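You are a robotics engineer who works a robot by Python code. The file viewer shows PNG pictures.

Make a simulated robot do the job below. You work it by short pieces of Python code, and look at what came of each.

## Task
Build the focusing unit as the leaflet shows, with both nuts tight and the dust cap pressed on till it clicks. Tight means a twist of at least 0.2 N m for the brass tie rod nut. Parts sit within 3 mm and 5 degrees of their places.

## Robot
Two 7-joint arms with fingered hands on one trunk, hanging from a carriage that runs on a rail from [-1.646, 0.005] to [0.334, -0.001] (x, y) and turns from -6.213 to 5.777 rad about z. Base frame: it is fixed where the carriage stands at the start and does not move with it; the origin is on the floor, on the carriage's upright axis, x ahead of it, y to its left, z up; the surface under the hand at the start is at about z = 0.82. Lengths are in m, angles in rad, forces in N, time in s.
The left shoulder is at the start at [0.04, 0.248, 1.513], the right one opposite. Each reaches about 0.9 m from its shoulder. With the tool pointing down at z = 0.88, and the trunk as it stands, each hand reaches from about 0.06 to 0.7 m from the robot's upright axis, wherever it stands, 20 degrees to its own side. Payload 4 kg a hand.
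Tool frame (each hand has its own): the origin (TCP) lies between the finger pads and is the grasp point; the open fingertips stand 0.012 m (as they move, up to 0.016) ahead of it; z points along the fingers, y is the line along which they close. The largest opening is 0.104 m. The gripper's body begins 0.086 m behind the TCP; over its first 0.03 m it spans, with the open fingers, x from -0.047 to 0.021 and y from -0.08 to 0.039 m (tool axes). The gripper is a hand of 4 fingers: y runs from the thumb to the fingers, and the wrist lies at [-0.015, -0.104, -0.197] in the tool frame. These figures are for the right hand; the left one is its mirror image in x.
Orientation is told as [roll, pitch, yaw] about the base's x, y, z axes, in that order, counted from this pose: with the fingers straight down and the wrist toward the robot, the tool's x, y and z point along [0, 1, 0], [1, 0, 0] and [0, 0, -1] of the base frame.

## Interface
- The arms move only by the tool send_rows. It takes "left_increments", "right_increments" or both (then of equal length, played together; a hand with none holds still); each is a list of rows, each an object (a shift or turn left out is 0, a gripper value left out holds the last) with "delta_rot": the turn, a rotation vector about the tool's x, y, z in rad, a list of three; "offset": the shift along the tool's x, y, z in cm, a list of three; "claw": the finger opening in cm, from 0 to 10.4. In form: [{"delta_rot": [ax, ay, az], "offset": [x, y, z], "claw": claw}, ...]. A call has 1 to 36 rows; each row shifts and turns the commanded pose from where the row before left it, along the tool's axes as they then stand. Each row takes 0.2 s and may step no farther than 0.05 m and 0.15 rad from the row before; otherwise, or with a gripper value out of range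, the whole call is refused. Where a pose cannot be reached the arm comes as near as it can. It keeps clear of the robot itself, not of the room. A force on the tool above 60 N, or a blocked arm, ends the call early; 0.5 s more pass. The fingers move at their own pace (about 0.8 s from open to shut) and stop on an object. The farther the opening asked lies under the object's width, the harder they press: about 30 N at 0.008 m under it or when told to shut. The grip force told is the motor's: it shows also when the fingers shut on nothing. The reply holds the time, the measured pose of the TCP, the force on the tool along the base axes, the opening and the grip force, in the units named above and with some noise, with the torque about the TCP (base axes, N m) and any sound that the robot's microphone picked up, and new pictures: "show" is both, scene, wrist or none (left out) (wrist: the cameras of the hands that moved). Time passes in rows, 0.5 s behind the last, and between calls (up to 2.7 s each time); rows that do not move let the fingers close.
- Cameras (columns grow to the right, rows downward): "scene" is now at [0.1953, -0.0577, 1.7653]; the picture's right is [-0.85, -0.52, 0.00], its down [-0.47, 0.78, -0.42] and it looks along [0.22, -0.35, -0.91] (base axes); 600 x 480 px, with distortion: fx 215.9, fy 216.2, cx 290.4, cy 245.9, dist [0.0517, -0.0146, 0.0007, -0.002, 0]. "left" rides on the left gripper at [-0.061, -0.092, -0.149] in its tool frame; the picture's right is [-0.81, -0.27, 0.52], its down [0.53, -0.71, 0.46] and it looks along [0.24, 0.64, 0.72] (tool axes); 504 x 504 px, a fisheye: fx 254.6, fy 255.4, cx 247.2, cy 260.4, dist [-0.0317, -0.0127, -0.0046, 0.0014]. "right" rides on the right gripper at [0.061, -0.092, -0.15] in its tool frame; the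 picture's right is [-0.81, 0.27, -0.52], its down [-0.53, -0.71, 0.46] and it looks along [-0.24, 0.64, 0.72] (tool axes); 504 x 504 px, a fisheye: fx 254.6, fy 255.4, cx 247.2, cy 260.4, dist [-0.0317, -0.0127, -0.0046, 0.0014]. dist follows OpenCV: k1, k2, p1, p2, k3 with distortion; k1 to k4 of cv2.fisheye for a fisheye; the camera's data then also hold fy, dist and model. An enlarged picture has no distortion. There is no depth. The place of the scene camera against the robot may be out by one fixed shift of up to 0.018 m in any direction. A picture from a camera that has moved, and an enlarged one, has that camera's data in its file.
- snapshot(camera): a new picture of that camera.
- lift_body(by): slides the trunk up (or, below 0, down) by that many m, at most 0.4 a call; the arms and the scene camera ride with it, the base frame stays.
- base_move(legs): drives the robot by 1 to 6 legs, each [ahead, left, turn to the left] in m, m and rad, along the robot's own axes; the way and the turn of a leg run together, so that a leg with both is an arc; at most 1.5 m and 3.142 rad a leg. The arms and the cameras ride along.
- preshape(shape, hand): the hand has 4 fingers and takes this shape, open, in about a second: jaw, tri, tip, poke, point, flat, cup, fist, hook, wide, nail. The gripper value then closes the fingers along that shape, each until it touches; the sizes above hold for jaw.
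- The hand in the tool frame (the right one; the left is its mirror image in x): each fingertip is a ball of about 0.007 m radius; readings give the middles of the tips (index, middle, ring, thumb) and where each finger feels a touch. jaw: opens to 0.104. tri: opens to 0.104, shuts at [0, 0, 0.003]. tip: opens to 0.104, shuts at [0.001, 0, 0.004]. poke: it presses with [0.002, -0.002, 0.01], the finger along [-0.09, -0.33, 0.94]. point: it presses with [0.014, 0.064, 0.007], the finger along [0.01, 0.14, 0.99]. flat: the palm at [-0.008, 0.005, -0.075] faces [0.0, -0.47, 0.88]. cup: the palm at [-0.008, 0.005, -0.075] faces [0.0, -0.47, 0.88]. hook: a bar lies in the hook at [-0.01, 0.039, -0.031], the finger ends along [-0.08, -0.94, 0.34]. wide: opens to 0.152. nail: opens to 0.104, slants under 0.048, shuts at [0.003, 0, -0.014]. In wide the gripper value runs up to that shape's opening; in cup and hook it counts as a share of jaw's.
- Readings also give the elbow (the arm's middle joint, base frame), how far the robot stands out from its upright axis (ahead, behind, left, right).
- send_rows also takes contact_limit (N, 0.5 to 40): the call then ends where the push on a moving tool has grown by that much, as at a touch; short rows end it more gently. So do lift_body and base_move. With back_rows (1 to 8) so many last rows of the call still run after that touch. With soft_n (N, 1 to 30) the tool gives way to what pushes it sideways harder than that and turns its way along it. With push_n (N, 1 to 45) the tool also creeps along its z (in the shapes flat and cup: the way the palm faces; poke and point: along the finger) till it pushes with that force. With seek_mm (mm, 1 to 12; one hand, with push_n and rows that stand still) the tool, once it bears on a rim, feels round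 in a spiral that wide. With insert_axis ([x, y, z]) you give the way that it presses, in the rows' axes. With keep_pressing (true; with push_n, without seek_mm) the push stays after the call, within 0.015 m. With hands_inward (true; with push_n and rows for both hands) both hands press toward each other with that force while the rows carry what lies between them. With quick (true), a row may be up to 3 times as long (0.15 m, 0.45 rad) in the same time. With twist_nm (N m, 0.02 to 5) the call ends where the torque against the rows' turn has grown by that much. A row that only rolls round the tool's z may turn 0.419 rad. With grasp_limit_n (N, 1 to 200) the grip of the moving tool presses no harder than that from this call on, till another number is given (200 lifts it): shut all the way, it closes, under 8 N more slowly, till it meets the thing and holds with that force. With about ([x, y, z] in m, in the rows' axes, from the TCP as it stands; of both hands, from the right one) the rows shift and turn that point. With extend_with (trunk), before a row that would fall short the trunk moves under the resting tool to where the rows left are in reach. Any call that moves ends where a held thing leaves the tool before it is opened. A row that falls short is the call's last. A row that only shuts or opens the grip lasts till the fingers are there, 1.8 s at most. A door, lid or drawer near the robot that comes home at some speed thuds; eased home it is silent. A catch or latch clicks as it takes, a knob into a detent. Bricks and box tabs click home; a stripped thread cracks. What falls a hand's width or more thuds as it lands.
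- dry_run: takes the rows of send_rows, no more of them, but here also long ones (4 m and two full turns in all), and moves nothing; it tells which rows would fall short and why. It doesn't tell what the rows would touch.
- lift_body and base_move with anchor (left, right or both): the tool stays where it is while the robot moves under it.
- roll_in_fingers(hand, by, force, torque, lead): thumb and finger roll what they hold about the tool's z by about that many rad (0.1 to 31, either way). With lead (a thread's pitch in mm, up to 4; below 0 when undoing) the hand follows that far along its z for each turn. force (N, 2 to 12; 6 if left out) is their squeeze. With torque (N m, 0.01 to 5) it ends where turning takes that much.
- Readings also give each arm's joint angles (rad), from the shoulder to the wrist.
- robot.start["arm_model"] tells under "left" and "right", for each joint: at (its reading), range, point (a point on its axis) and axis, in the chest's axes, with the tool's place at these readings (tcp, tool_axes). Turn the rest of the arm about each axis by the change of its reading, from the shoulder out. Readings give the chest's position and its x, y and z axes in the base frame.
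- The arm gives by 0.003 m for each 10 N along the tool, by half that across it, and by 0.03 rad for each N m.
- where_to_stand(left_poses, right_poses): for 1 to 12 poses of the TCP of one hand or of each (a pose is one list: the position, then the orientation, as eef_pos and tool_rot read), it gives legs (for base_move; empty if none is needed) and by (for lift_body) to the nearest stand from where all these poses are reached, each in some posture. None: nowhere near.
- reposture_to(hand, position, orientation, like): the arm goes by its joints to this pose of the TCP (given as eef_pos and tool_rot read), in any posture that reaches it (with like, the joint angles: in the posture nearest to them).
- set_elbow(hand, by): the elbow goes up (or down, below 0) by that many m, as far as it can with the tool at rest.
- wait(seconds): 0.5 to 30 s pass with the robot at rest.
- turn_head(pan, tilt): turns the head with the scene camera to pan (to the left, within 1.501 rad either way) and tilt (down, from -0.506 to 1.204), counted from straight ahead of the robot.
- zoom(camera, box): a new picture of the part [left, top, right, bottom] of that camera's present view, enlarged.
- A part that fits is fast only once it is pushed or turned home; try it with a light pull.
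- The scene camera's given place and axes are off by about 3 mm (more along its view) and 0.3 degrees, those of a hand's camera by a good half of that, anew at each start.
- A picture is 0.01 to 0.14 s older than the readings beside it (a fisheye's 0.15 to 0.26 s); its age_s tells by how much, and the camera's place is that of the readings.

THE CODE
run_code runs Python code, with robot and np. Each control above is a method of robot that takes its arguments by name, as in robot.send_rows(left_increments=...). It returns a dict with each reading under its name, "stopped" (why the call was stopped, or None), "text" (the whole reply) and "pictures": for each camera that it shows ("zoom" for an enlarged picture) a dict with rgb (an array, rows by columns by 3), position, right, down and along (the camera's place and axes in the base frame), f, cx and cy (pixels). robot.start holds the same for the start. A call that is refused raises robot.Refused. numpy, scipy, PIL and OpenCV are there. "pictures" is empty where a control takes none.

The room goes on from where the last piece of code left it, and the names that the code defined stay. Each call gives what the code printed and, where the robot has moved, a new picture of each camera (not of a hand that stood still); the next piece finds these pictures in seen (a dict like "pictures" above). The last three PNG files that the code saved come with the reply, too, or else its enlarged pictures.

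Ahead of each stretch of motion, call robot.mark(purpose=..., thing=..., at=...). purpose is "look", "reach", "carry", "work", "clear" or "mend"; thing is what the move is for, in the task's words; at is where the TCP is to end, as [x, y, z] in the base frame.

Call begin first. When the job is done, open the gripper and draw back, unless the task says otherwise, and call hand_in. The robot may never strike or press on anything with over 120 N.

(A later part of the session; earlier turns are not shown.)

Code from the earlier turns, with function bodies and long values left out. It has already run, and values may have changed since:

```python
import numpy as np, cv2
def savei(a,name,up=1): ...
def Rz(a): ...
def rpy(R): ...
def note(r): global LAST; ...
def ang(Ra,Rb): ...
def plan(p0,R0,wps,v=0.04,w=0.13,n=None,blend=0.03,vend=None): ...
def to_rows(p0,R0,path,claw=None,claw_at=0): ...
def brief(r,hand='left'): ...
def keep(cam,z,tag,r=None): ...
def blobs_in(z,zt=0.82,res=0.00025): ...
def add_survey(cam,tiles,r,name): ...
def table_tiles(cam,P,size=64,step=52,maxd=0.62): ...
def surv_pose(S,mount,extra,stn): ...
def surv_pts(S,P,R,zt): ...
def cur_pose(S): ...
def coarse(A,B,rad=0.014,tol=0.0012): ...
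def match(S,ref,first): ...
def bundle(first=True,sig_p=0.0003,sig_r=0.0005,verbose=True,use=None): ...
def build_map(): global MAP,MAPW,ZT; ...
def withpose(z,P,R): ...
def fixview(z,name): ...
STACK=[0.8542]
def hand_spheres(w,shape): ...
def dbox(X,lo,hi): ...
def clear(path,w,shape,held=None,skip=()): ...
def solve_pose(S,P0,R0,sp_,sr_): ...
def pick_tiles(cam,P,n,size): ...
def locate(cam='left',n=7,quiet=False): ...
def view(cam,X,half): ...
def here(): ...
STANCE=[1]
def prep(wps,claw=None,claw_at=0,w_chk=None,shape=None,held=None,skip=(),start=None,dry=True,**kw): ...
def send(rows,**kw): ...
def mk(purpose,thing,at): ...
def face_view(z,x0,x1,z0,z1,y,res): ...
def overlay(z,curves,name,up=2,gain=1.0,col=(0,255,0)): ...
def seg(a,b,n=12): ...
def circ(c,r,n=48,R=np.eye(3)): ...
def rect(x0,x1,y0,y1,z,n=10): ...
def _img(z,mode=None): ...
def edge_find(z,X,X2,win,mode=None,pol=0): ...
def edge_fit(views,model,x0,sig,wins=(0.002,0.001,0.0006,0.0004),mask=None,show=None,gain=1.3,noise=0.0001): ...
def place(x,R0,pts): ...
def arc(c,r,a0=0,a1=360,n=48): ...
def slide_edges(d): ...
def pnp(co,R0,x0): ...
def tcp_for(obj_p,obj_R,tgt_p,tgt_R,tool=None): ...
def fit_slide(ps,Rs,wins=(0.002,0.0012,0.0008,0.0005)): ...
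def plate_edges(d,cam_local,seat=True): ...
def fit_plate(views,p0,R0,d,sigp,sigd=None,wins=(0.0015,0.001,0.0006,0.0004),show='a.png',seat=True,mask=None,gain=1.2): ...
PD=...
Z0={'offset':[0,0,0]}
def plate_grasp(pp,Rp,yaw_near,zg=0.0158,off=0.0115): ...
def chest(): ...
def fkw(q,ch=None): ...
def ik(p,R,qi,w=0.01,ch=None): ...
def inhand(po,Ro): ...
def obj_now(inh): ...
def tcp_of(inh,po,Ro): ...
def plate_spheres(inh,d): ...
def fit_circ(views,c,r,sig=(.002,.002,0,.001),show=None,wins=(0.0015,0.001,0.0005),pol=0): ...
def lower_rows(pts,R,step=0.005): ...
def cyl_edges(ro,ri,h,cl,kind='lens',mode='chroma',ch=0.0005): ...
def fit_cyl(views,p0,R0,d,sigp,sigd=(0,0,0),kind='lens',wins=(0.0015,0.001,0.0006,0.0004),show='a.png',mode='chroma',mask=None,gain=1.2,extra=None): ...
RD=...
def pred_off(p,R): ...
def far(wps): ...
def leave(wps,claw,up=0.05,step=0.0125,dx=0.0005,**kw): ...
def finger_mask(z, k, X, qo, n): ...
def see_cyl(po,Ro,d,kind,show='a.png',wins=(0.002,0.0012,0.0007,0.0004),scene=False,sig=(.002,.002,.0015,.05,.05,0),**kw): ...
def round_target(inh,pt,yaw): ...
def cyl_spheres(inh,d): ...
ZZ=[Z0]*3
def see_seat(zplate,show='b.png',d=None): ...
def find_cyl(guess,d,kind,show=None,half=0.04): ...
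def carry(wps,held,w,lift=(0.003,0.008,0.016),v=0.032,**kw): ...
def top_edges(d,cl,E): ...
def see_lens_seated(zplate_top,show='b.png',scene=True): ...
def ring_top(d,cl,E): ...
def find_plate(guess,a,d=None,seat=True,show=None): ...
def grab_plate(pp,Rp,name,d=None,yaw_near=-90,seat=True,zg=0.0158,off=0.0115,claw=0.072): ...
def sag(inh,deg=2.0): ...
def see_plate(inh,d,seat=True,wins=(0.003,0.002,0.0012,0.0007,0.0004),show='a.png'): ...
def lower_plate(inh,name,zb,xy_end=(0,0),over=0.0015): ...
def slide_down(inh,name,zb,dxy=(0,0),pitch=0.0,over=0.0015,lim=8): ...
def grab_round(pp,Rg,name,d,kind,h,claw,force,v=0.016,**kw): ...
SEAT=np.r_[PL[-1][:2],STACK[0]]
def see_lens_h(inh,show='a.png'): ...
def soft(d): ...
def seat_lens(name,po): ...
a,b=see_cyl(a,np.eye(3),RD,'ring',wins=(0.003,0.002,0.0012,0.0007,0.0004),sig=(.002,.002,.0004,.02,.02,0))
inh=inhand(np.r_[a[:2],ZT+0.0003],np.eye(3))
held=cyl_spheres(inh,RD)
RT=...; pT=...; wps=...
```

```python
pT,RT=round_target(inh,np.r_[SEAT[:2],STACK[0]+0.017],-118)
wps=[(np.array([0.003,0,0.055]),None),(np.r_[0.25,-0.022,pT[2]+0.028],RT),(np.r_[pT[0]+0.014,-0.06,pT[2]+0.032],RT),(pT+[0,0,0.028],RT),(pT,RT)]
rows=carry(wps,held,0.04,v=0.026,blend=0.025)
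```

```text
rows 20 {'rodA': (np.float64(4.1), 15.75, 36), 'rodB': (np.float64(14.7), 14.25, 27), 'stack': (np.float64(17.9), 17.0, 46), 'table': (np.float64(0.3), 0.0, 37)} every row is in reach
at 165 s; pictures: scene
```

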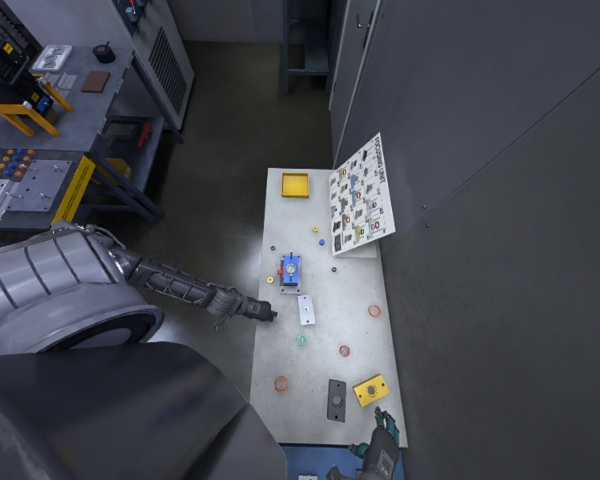

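```python
mk('carry','orange ring',pT); r=send(rows[:4]+[Z0]); locate()
a,b=obj_now(inh); a,b=see_cyl(a,b,RD,'ring',wins=(0.003,0.002,0.0012,0.0007,0.0004),sig=(.002,.002,.0015,.05,.05,0)); inh2=inhand(a,b); print('in hand',np.round(inh2[0]*1000,2))
```

```text
t 166.2 stopped: None | pos [126.2  -6.5 857. ] rpy [  0.52  -2.29 -98.09] F [0.4, 0.3, -0.2] T [0.04, -0.03, -0.01] w 0.036 g 6.1
   q [-0.45, 0.948, -0.876, 1.984, -0.272, -0.332, 0.569] elbow [0.2445, 0.3619, 1.2725] chest z 1.4688
    left_fingertips: [[-0.0092, 0.0222, 0.0041], [0.0087, 0.0226, 0.0034], [0.0258, -0.0052, -0.0664], [-0.0001, -0.0308, 0.0034]]
    left_touch: [[-0.0089, 0.0184, 0.0039], [0.0065, 0.0183, 0.0029], -, [-0.0011, -0.0246, 0.0028]]
    left joints allow a turn about the tool's z of: [1.047, -1.396]
locate: n 77 of 88 rms 0.06 sd [0.09 0.04 0.05 0.11 0.21 0.16] 
   TCP in map [128.26  -7.59 858.39] rpy [  0.49  -2.29 -97.94] map-reading [ 2.06 -1.09  1.39] [0.2 0.5 2.6]
fit: n 85 median mm 0.019 inl 0.95
ring [127.68  -4.67 846.91] axis tilt deg [-0.62 -0.13] sd [0.07 0.2  0.28 2.68 3.  ] dims [22.45 18.5   8.91]
in hand [-1.08 -3.27 11.35]
at 166 s; pictures: scene, left, a.png
```

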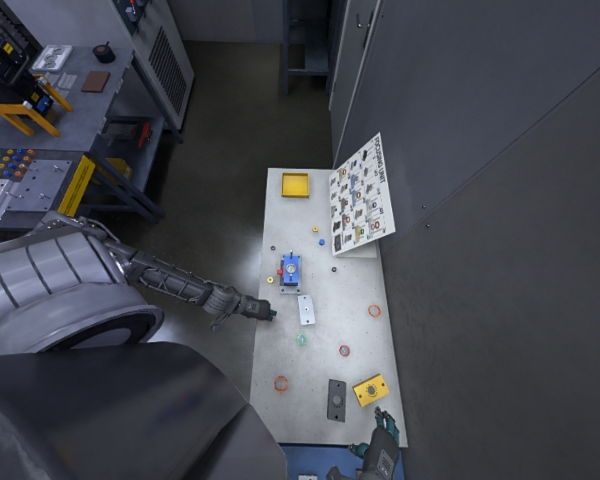

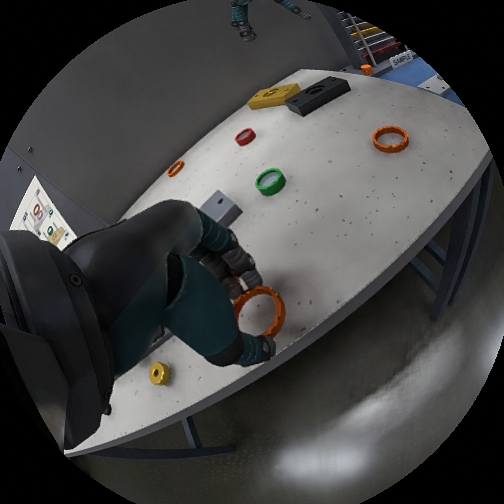

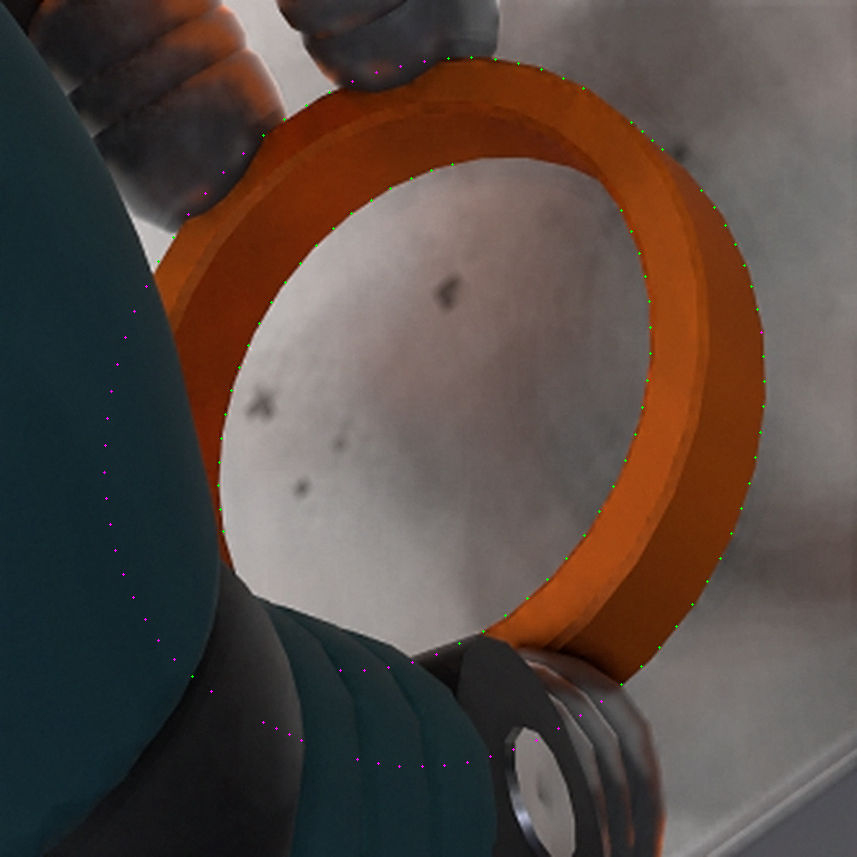

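```python
inh=inh2
pT,RT=round_target(inh,np.r_[SEAT[:2],STACK[0]+0.017],-118)
wps=[(np.array([0.003,0,0.025]),None),(np.r_[0.25,-0.022,pT[2]+0.028],RT),(np.r_[pT[0]+0.014,-0.06,pT[2]+0.032],RT),(pT+[0,0,0.028],RT),(pT,RT)]
rows=carry(wps,held,0.04,lift=(0.006,),v=0.026,blend=0.025)
mk('carry','orange ring',pT); r=send(rows); locate()
a,b=obj_now(inh); a,b=see_cyl(a,b,RD,'ring',wins=(0.003,0.002,0.0012,0.0007,0.0004),sig=(.002,.002,.0015,.05,.05,0)); inh=inhand(a,b); print('in hand',np.round(inh[0]*1000,2))
pl=see_lens_seated(STACK[0],scene=False); print('ring-lens',np.round((a-pl)*1000,2))
```

```text
rows 17 {'rodA': (np.float64(3.2), 12.75, 36), 'rodB': (np.float64(15.6), 11.25, 27), 'stack': (np.float64(17.7), 14.0, 48), 'table': (np.float64(26.2), 0.0, 45)} every row is in reach
t 169.7 stopped: None | pos [ 292.  -114.6  926.3] rpy [ 1.1000e-01 -2.4100e+00 -1.1797e+02] F [-0.2, 0.1, -0.6] T [0.02, 0.03, -0.01] w 0.0352 g 5.8
   q [0.681, 1.124, -1.566, 1.841, 1.484, -0.335, -0.796] elbow [0.3874, 0.2521, 1.3387] chest z 1.4697
    left_mean force: [0.29, 0.09, -0.58]
    left_fingertips: [[-0.0088, 0.0224, 0.005], [0.0086, 0.0223, 0.0043], [0.0259, -0.0039, -0.0667], [-0.0015, -0.0315, 0.0027]]
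    left_touch: [[-0.0093, 0.0172, 0.005], [0.0059, 0.0172, 0.0034], -, [-0.0016, -0.0261, 0.0033]]
    left joints allow a turn about the tool's z of: [3.491, 0.0]
locate: n 182 of 224 rms 0.082 sd [0.04 0.02 0.02 0.07 0.05 0.05] 
   TCP in map [ 292.97 -115.85  926.48] rpy [   0.13   -2.46 -117.99] map-reading [ 0.97 -1.25  0.18] [-1.   0.3 -0.3]
fit: n 78 median mm 0.038 inl 0.97
ring [ 293.27 -111.87  915.29] axis tilt deg [-1.71  0.7 ] sd [0.03 0.21 0.28 2.62 3.61] dims [22.45 18.5   8.91]
in hand [-1.62 -4.14 11.02]
fit: n 51 median mm 0.027 inl 0.9
lens [ 292.94 -111.91  893.11] axis tilt deg [ 0.04 -0.04] sd [0.06 0.36 0.44 4.95 5.18] dims [17.93 13.88 13.67]
ring-lens [ 0.33  0.04 22.18]
at 170 s; pictures: scene, left, a.png, b.png
```

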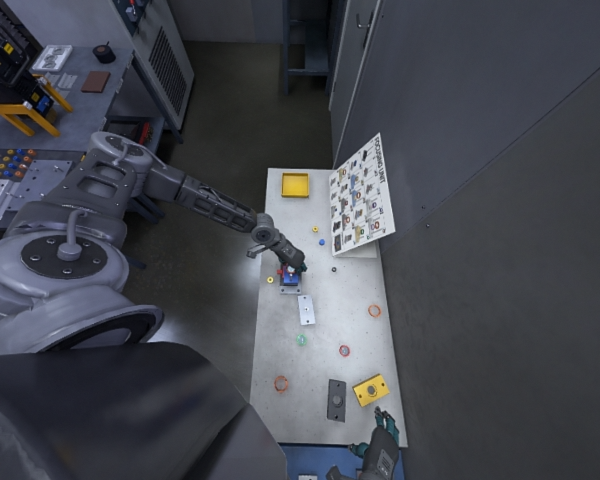

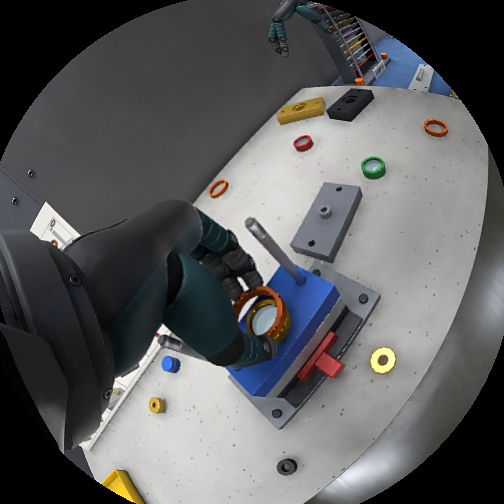

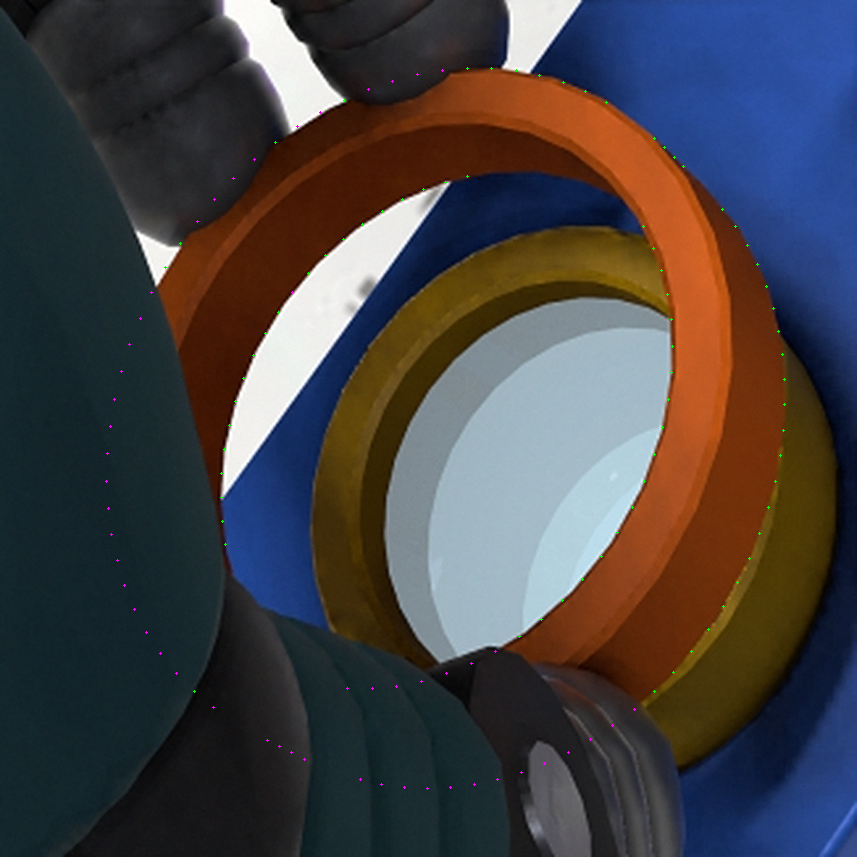

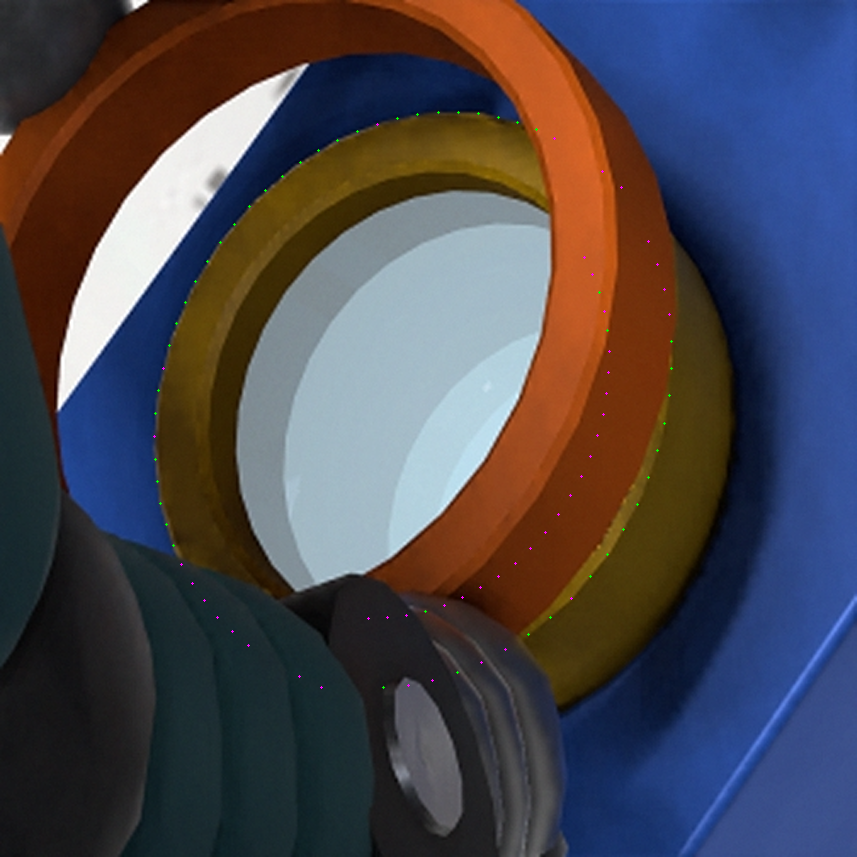

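```python
p,R=here(); d=soft(pl-a)*0.8; h=a[2]-STACK[0]
rows=lower_rows([(p+d-[0,0,h-0.0105],0.0025),(p+d-[0,0,h-0.006],0.0013),(p+d-[0,0,h+0.0015],0.002)],R)
print(len(rows),robot.dry_run(left_increments=rows)['text'].split('\n')[0])
mk('carry','orange ring',p+d-[0,0,h]); r=send(rows+ZZ,contact_limit=2.5); locate()
a,b=obj_now(inh); a,b=see_cyl(a,b,RD,'ring',wins=(0.003,0.002,0.0012,0.0007,0.0004),sig=(.002,.002,.0015,.05,.05,0)); print('ring-lens',np.round((a-pl)*1000,2),'over plate',round((a[2]-STACK[0])*1000,2), 'in hand',np.round(inhand(a,b)[0]*1000,2))
```

```text
11 every row is in reach
t 172.5 stopped: stopped in row 11 (left hand): the force on the tool changed by as much as was asked; the commanded pose now lies on the row's line, as far along as the tool got | pos [ 292.1 -114.5  911.9] rpy [ 1.1000e-01 -2.3500e+00 -1.1797e+02] F [0.8, 0.9, 0.8] T [0.0, -0.02, 0.0] w 0.0347 g 6.5
   q [0.661, 1.096, -1.566, 1.794, 1.518, -0.321, -0.846] elbow [0.3885, 0.2451, 1.3315] chest z 1.4698
    left_fingertips: [[-0.0088, 0.0224, 0.005], [0.0086, 0.0223, 0.0043], [0.0259, -0.0039, -0.0667], [-0.0015, -0.0315, 0.0027]]
    left_touch: [[-0.0087, 0.0172, 0.0043], [0.0067, 0.0167, 0.0024], -, [-0.0027, -0.0265, 0.005]]
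    left joints allow a turn about the tool's z of: [3.491, 0.0]
    stopped in row 11 (left hand): the force on the tool changed by as much as was asked; the commanded pose now lies on the row's line, as far along as the tool got
locate: n 180 of 219 rms 0.074 sd [0.03 0.02 0.02 0.07 0.05 0.05] 
   TCP in map [ 293.56 -115.55  911.74] rpy [ 9.0000e-02 -2.3500e+00 -1.1798e+02] map-reading [ 1.46 -1.05 -0.16] [ 0.1  0.4 -0.2]
fit: n 57 median mm 0.066 inl 0.88
ring [ 294.54 -108.6   903.37] axis tilt deg [-4.28 -4.89] sd [0.07 0.37 0.54 4.25 6.96] dims [22.45 18.5   8.91]
ring-lens [ 1.6   3.31 10.26] over plate 5.64 in hand [-2.4  -6.94  8.08]
at 172 s; pictures: scene, left, a.png
```

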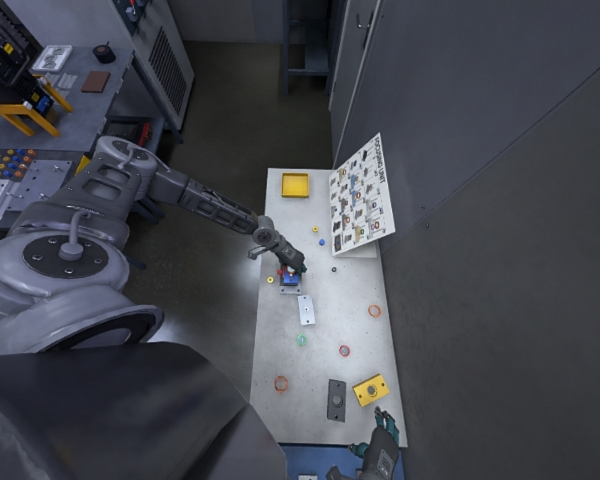

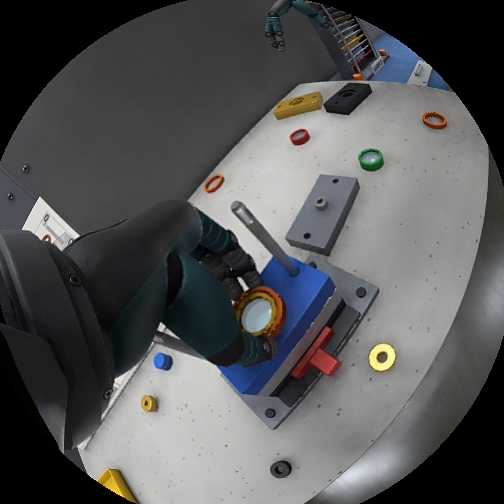

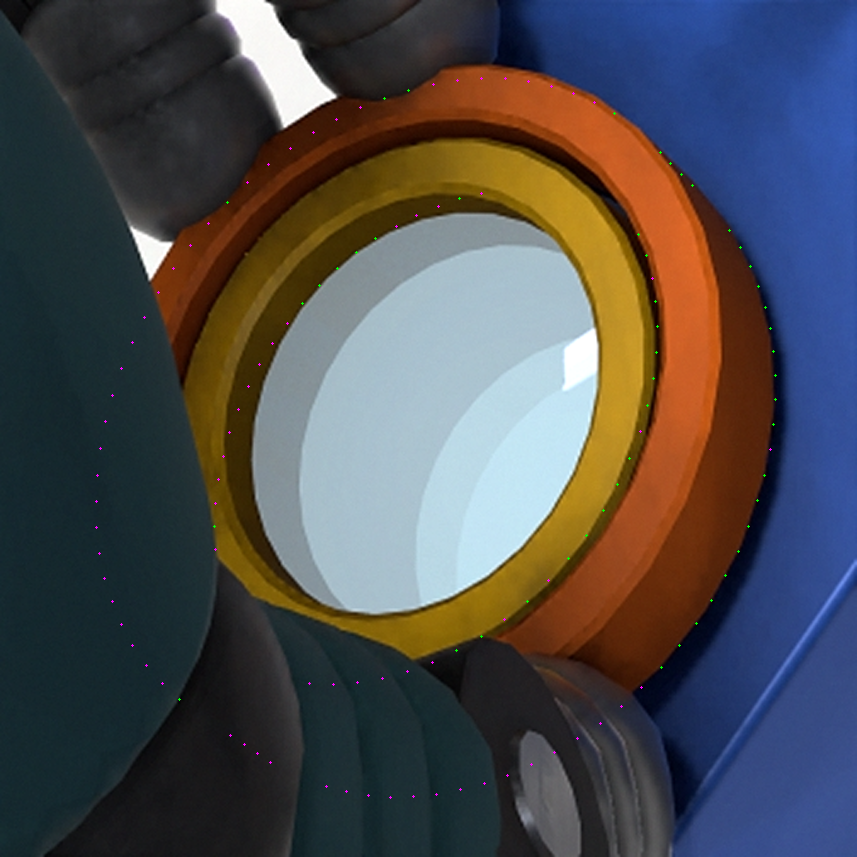

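```python
rows=leave([(np.array([-0.012,-0.012,0.105]),None)],0.058,up=0.06,dx=-0.0005,blend=0.02)
p,R=here(); mk('clear','orange ring',p+[-0.012,-0.012,0.105]); r=send(rows+[Z0],grasp_limit_n=30); locate()
z=view('left',[*SEAT[:2],STACK[0]+0.005],0.04); savei(np.clip(np.asarray(z['rgb'])*1.3,0,255),'a.png',1.5)
z=view('scene',[*SEAT[:2],STACK[0]+0.005],0.07); savei(np.clip(np.asarray(z['rgb'])*1.1,0,255),'b.png',1.2)
```

```text
rows 10 {'rodA': (np.float64(5.3), 0.0, 36), 'rodB': (np.float64(13.5), 0.0, 19), 'stack': (np.float64(3.5), 0.0, 25)} every row is in reach
t 175.4 stopped: None | pos [ 279.4 -125.7 1015.6] rpy [   0.17   -2.35 -117.97] F [-1.2, -0.1, 0.0] T [-0.01, 0.0, -0.01] w 0.0602 g 0.2
   q [0.752, 1.246, -1.482, 2.094, 1.321, -0.482, -0.524] elbow [0.3947, 0.2741, 1.3746] chest z 1.4698
    left_mean force: [0.27, 0.22, 0.33]
    left_fingertips: [[-0.0085, 0.0362, 0.0044], [0.009, 0.0358, 0.0038], [0.0249, -0.007, -0.0549], [0.0008, -0.0372, 0.0034]]
    left joints allow a turn about the tool's z of: [3.491, 0.0]
locate: n 240 of 294 rms 0.085 sd [0.04 0.04 0.03 0.09 0.06 0.05] 
   TCP in map [ 282.17 -127.44 1015.27] rpy [   0.22   -2.39 -117.96] map-reading [ 2.77 -1.74 -0.33] [-1.  -0.4  0.2]
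at 175 s; pictures: scene, left, a.png, b.png
```

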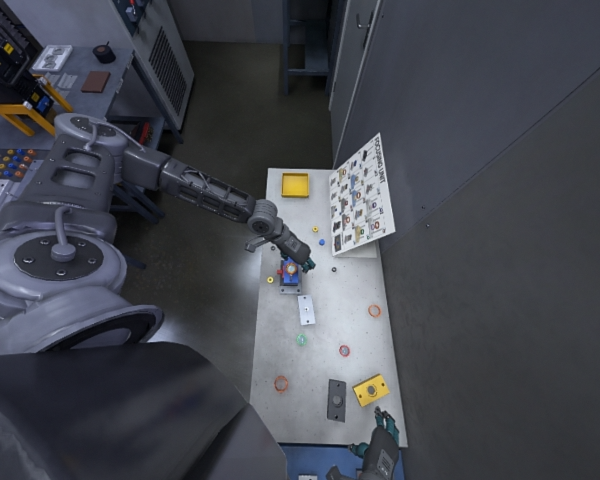

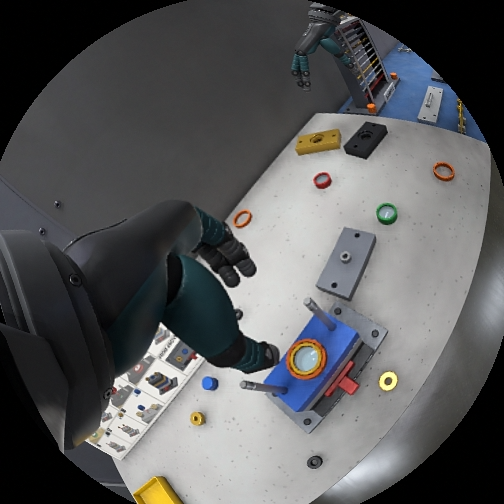

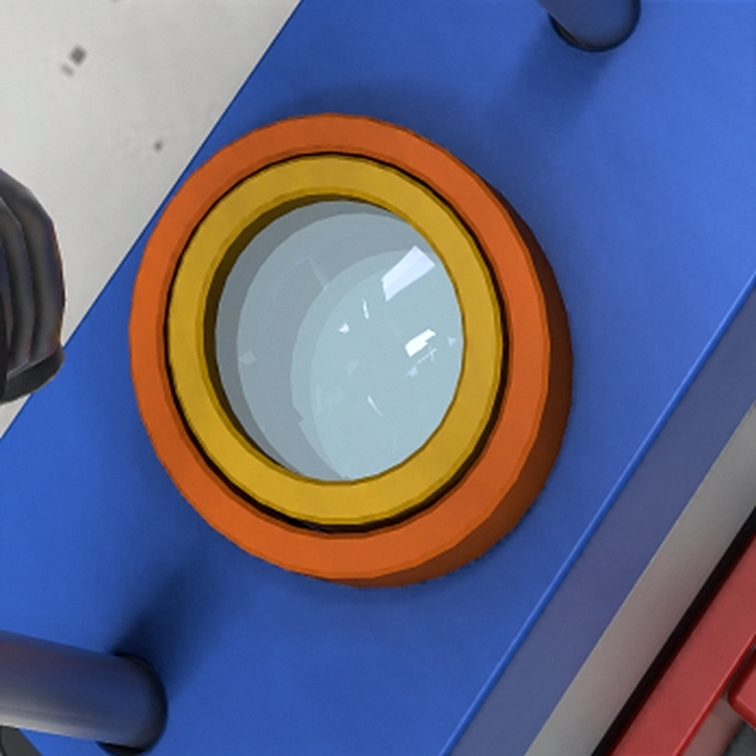

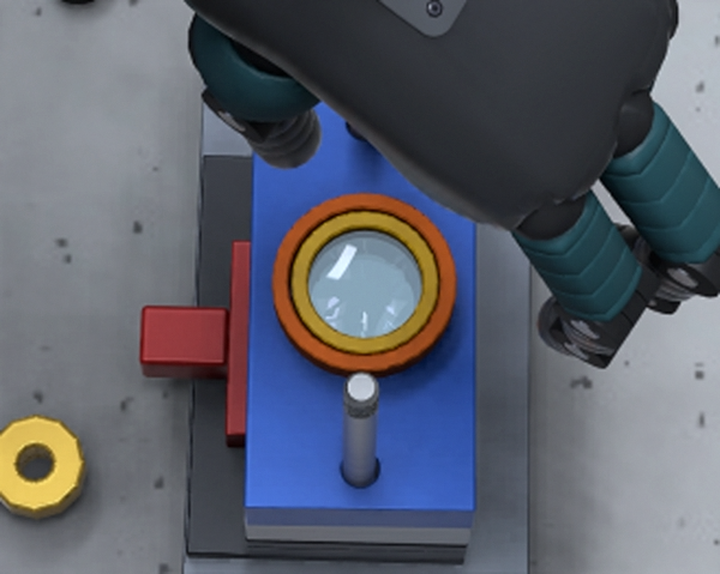

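```python
zl=view('left',[-0.40,-0.38,0.95],0.2); savei(np.clip(np.asarray(zl['rgb'])*1.3,0,255),'a.png',1.5)
zr=robot.snapshot(camera='right')['pictures']['right']; savei(zr['rgb'],'b.png',1.5)
```

```text
at 175 s; pictures: a.png, b.png
```

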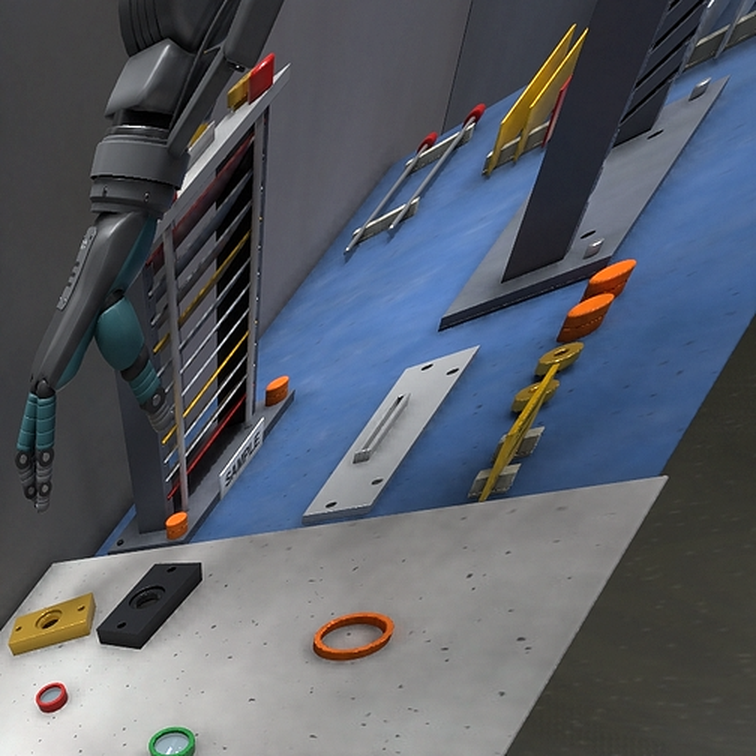

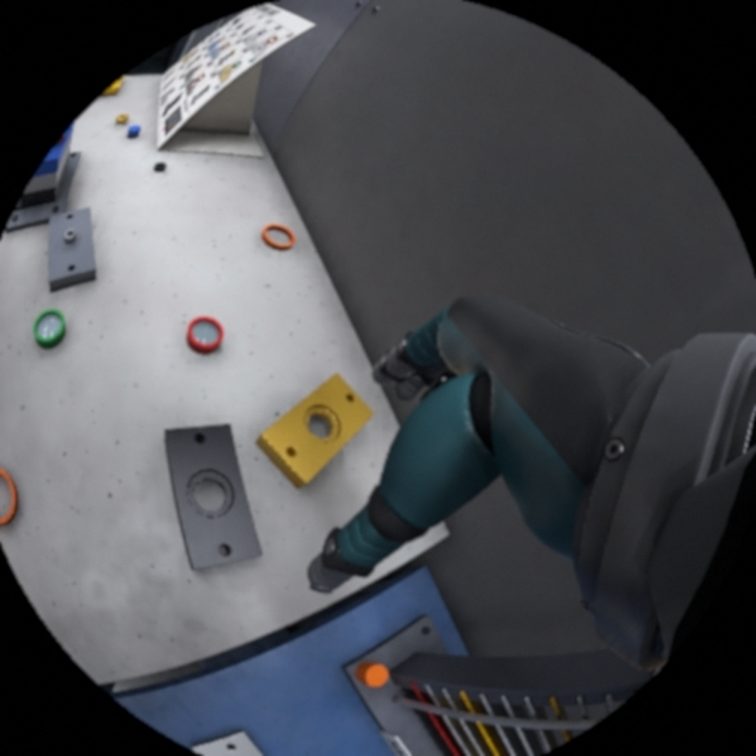

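```python
mk('reach','gold plate',[0.12,-0.34,1.015])
r=robot.base_move(legs=[[0,0,-0.69]]); note(r); brief(r); print(r['robot x, y, heading'],r['right_eef_pos'],r['right_force']); print(r['text'][:300])
```

```text
t 177.8 stopped: None | pos [ 109.  -341.5 1015.1] rpy [ 1.1000e-01 -2.4600e+00 -1.5819e+02] F [0.0, -0.8, -0.2] T [-0.01, 0.0, 0.01] w 0.0602 g 0.0
   q [0.752, 1.246, -1.482, 2.093, 1.323, -0.482, -0.527] elbow [0.4538, -0.1053, 1.3758] chest z 1.4698
    left_fingertips: [[-0.0085, 0.0362, 0.0044], [0.009, 0.0358, 0.0038], [0.0249, -0.007, -0.0549], [0.0008, -0.0372, 0.0034]]
[-0.1023, 0.0036, -1.522] [-0.3588, -0.2019, 0.9754] [-0.4, -0.4, -0.1]
time_s: 177.8
left_eef_pos: [0.109, -0.3415, 1.0151]
left_tool_rot: [0.002, -0.043, -2.761]
left_force: [0.0, -0.8, -0.2]
left_torque: [-0.01, 0.0, 0.01]
left_width: 0.0602
left_gripper_force: 0.0
left_shape: tri
left_fingertips: [[-0.0085, 0.0362, 0.0044], [0.009, 0.0358, 0.0038], [0.0249, -0.007,
at 178 s; pictures: scene, right, left
```

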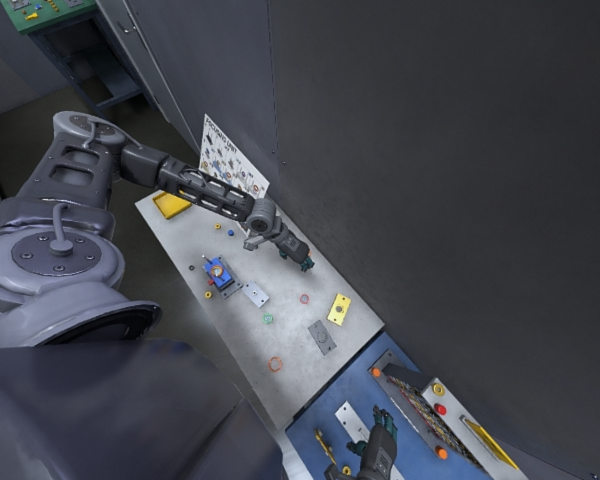

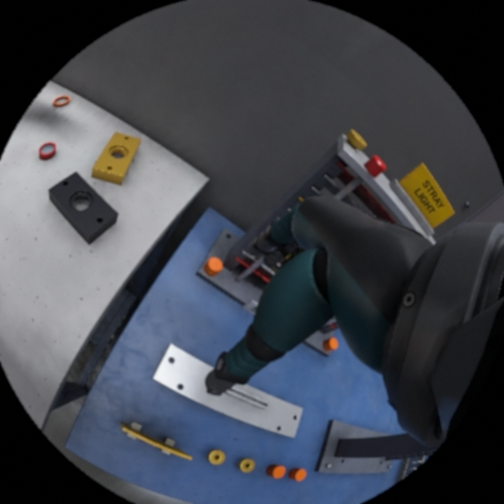

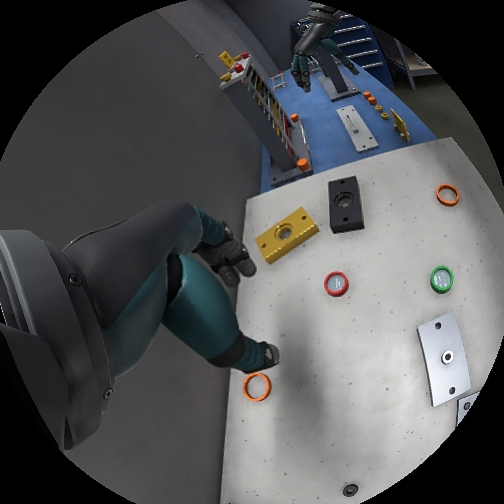

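```python
print(STANCE); STANCE[0]=2
locate('left'); locate('scene')
pp,Rp=find_plate((-0.108,-0.397),113,show='a.png')
z=view('left',[-0.108,-0.397,ZT+0.01],0.075); pp2,Rp2,_=fit_plate([z],pp,Rp,PD,[.003,.003,0,0,0,.03],wins=(0.002,0.001,0.0006,0.0004),show='b.png',mask=finger_mask)
```

```text
[1]
locate: n 135 of 175 rms 0.074 sd [0.07 0.09 0.06 0.22 0.2  0.1 ] 
   TCP in map [ 111.38 -342.37 1015.38] rpy [ 1.1000e-01 -2.4000e+00 -1.5824e+02] map-reading [ 2.38 -0.87  0.28] [ 0.5 -1.  -0.9]
locate scene n 267 of 295 rms 0.113 [ 0.9  3.  -7.5 -3.4  3.5 -4.2]
fit: n 235 median mm 0.098 inl 0.75
plate [-103.   -393.33  820.56] ypr [113.66   0.     0.  ] sd [0.02 0.03 0.   0.   0.   0.5 ] dims [53.58 27.59 21.56 43.79  4.63 18.56]
fit: n 237 median mm 0.052 inl 0.97
plate [-103.21 -393.46  820.56] ypr [113.68   0.     0.  ] sd [0.02 0.02 0.   0.   0.   0.61] dims [53.58 27.59 21.56 43.79  4.63 18.56]
at 178 s; pictures: a.png, b.png
```

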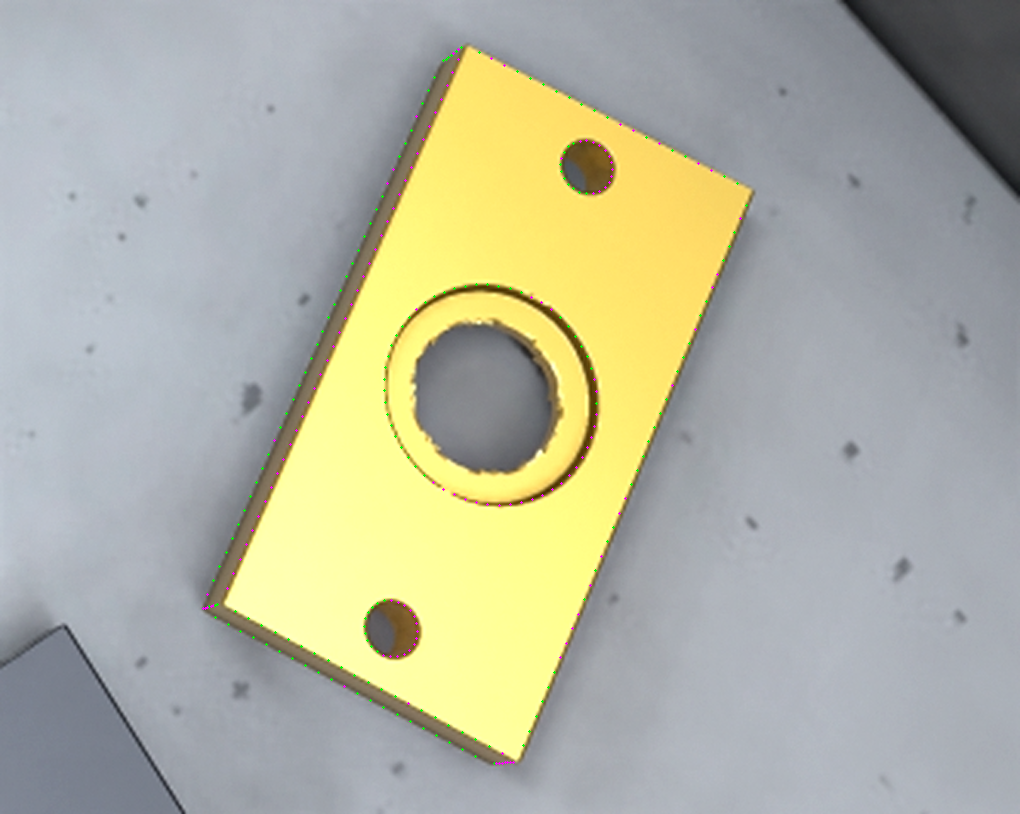

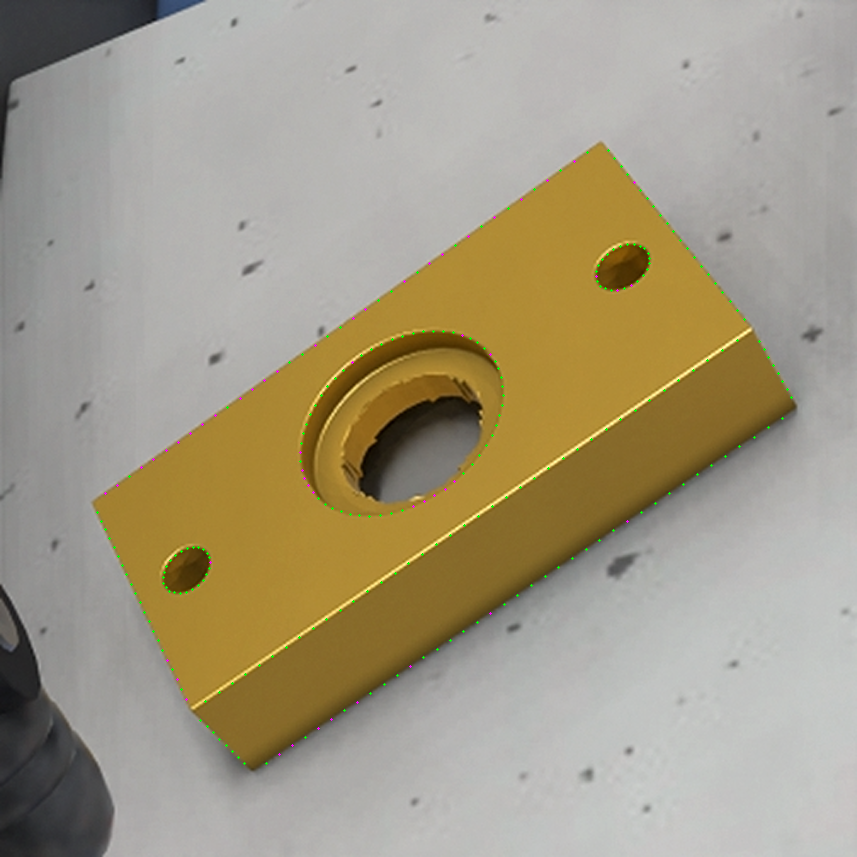

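```python
pp,Rp=pp2,Rp2
pg,Rg=plate_grasp(pp,Rp,-157)
mk('reach','gold plate',pg)
r=robot.preshape(shape='jaw',hand='left'); note(r); brief(r)
rows=prep(far([(pg+[0.035,0.008,0.075],Rg),(pg+[0,0,0.035],Rg)]),claw=0.074,v=0.04)
```

```text
t 178.7 stopped: None | pos [ 109.  -341.5 1015. ] rpy [ 1.1000e-01 -2.4600e+00 -1.5819e+02] F [0.5, 0.0, -0.1] T [0.03, -0.02, 0.0] w 0.1031 g 0.0
   q [0.752, 1.246, -1.482, 2.093, 1.323, -0.482, -0.527] elbow [0.4538, -0.1053, 1.3758] chest z 1.4698
    left_fingertips: [[-0.0058, 0.0576, 0.003], [0.0107, 0.0587, 0.0043], [0.0291, 0.0554, 0.0002], [0.0011, -0.0586, 0.0016]]
rows 9 clear {} every row is in reach
at 179 s; pictures: scene, left
```

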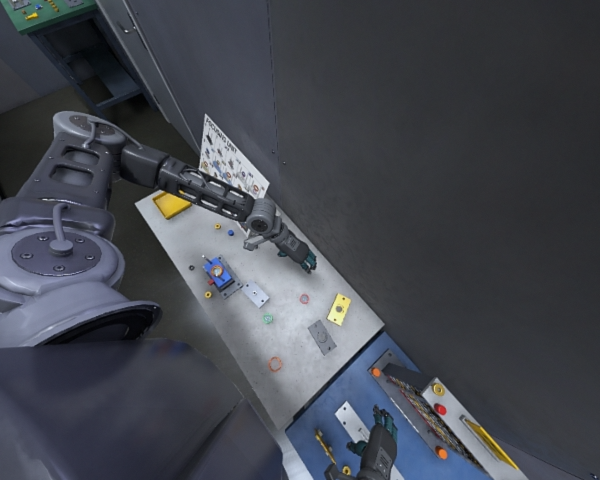

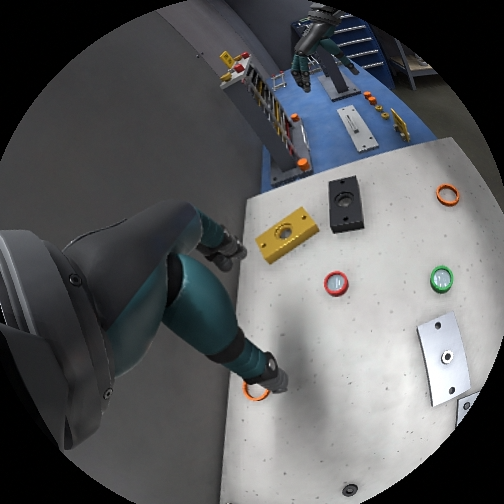

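```python
r=send(rows+ZZ); locate()
z=view('left',pp+[0,0,0.01],0.065); pp,Rp,_=fit_plate([z],pp,Rp,PD,[.003,.003,0,0,0,.03],wins=(0.002,0.001,0.0006,0.0004),show='b.png',mask=finger_mask)
pg,Rg=plate_grasp(pp,Rp,-157); print(np.round((here()[0]-pg)*1000,1))
```

```text
t 181.2 stopped: None | pos [-110.6 -381.5  872.3] rpy [ 1.1000e-01 -6.0000e-02 -1.5613e+02] F [0.8, 0.0, 1.0] T [0.02, 0.02, 0.0] w 0.077 g 0.0
   q [0.583, 0.443, -1.454, 1.489, 0.723, -0.564, -0.066] elbow [0.2706, -0.1933, 1.2171] chest z 1.4698
    left_mean force: [0.01, -0.07, -0.28]
    left_fingertips: [[-0.0063, 0.0437, 0.0041], [0.0108, 0.0437, 0.0039], [0.0274, 0.045, 0.0002], [-0.0004, -0.0442, 0.0039]]
    left joints allow a turn about the tool's z of: [2.793, -1.745]
locate: n 36 of 38 rms 0.046 sd [0.22 0.2  0.1  0.95 0.94 0.25] 
   TCP in map [-107.51 -383.21  873.55] rpy [ 9.0000e-02 -9.0000e-02 -1.5612e+02] map-reading [ 3.09 -1.71  1.25] [0.2 0.6 0.2]
fit: n 183 median mm 0.139 inl 0.85
plate [-103.22 -393.35  820.56] ypr [113.83   0.     0.  ] sd [0.02 0.03 0.   0.   0.   0.64] dims [53.58 27.59 21.56 43.79  4.63 18.56]
[ 0.4 -0.4 37.2]
at 181 s; pictures: scene, left, b.png
```

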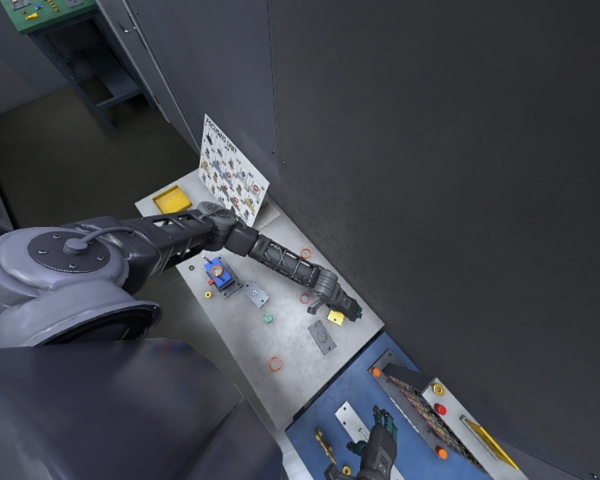

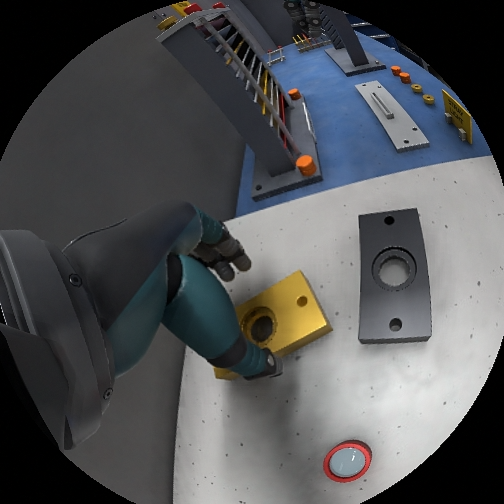

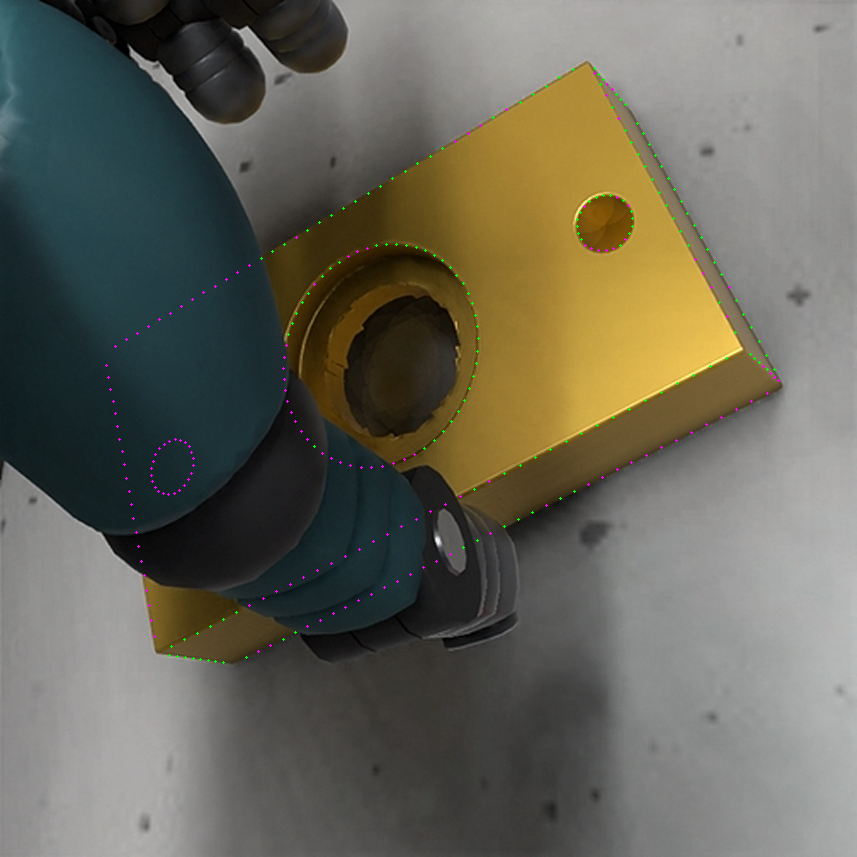

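```python
inh=grab_plate(pp,Rp,'gold plate',yaw_near=-157)
print(inh[1].round(3))
```

```text
rows 4 clear {'table': (np.float64(5.8), 4.0, 29)} every row is in reach
t 184.0 stopped: None | pos [-110.3 -381.   835.8] rpy [ 0.0000e+00 -6.0000e-02 -1.5619e+02] F [0.4, 0.0, 0.1] T [0.04, 0.0, -0.05] w 0.0446 g 29.9
   q [0.583, 0.387, -1.504, 1.344, 0.766, -0.463, -0.113] elbow [0.2533, -0.1959, 1.2101] chest z 1.4706
    left_mean force: [0.04, -0.07, 0.06]
    left_fingertips: [[-0.0048, 0.0319, 0.0034], [0.0119, 0.0324, 0.0045], [0.0281, 0.034, 0.0], [-0.001, -0.0318, 0.0029]]
    left_touch: [[-0.0043, 0.0295, 0.0044], [0.0125, 0.0285, 0.0034], [0.0272, 0.0279, -0.0001], [-0.0008, -0.0269, 0.0029]]
    left joints allow a turn about the tool's z of: [0.175, -1.571]
locate: n 36 of 42 rms 0.065 sd [0.15 0.14 0.08 0.76 0.72 0.26] 
   TCP in map [-106.79 -382.78  836.39] rpy [ 7.0000e-02 -1.2000e-01 -1.5615e+02] map-reading [ 3.51 -1.78  0.59] [-1.7  0.5  0.7]
fit: n 176 median mm 0.073 inl 0.94
plate [-102.56 -392.79  821.22] ypr [ 1.1579e+02 -2.6000e-01 -7.0000e-02] sd [0.04 0.05 0.07 1.53 1.6  0.79] dims [53.58 27.59 21.56 43.79  4.63 18.56]
in hand [10.85  0.14 15.18]
[[-0.999  0.034  0.006]
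 [ 0.034  0.999  0.003]
 [-0.006  0.003 -1.   ]]
at 184 s; pictures: scene, left, b.png
```

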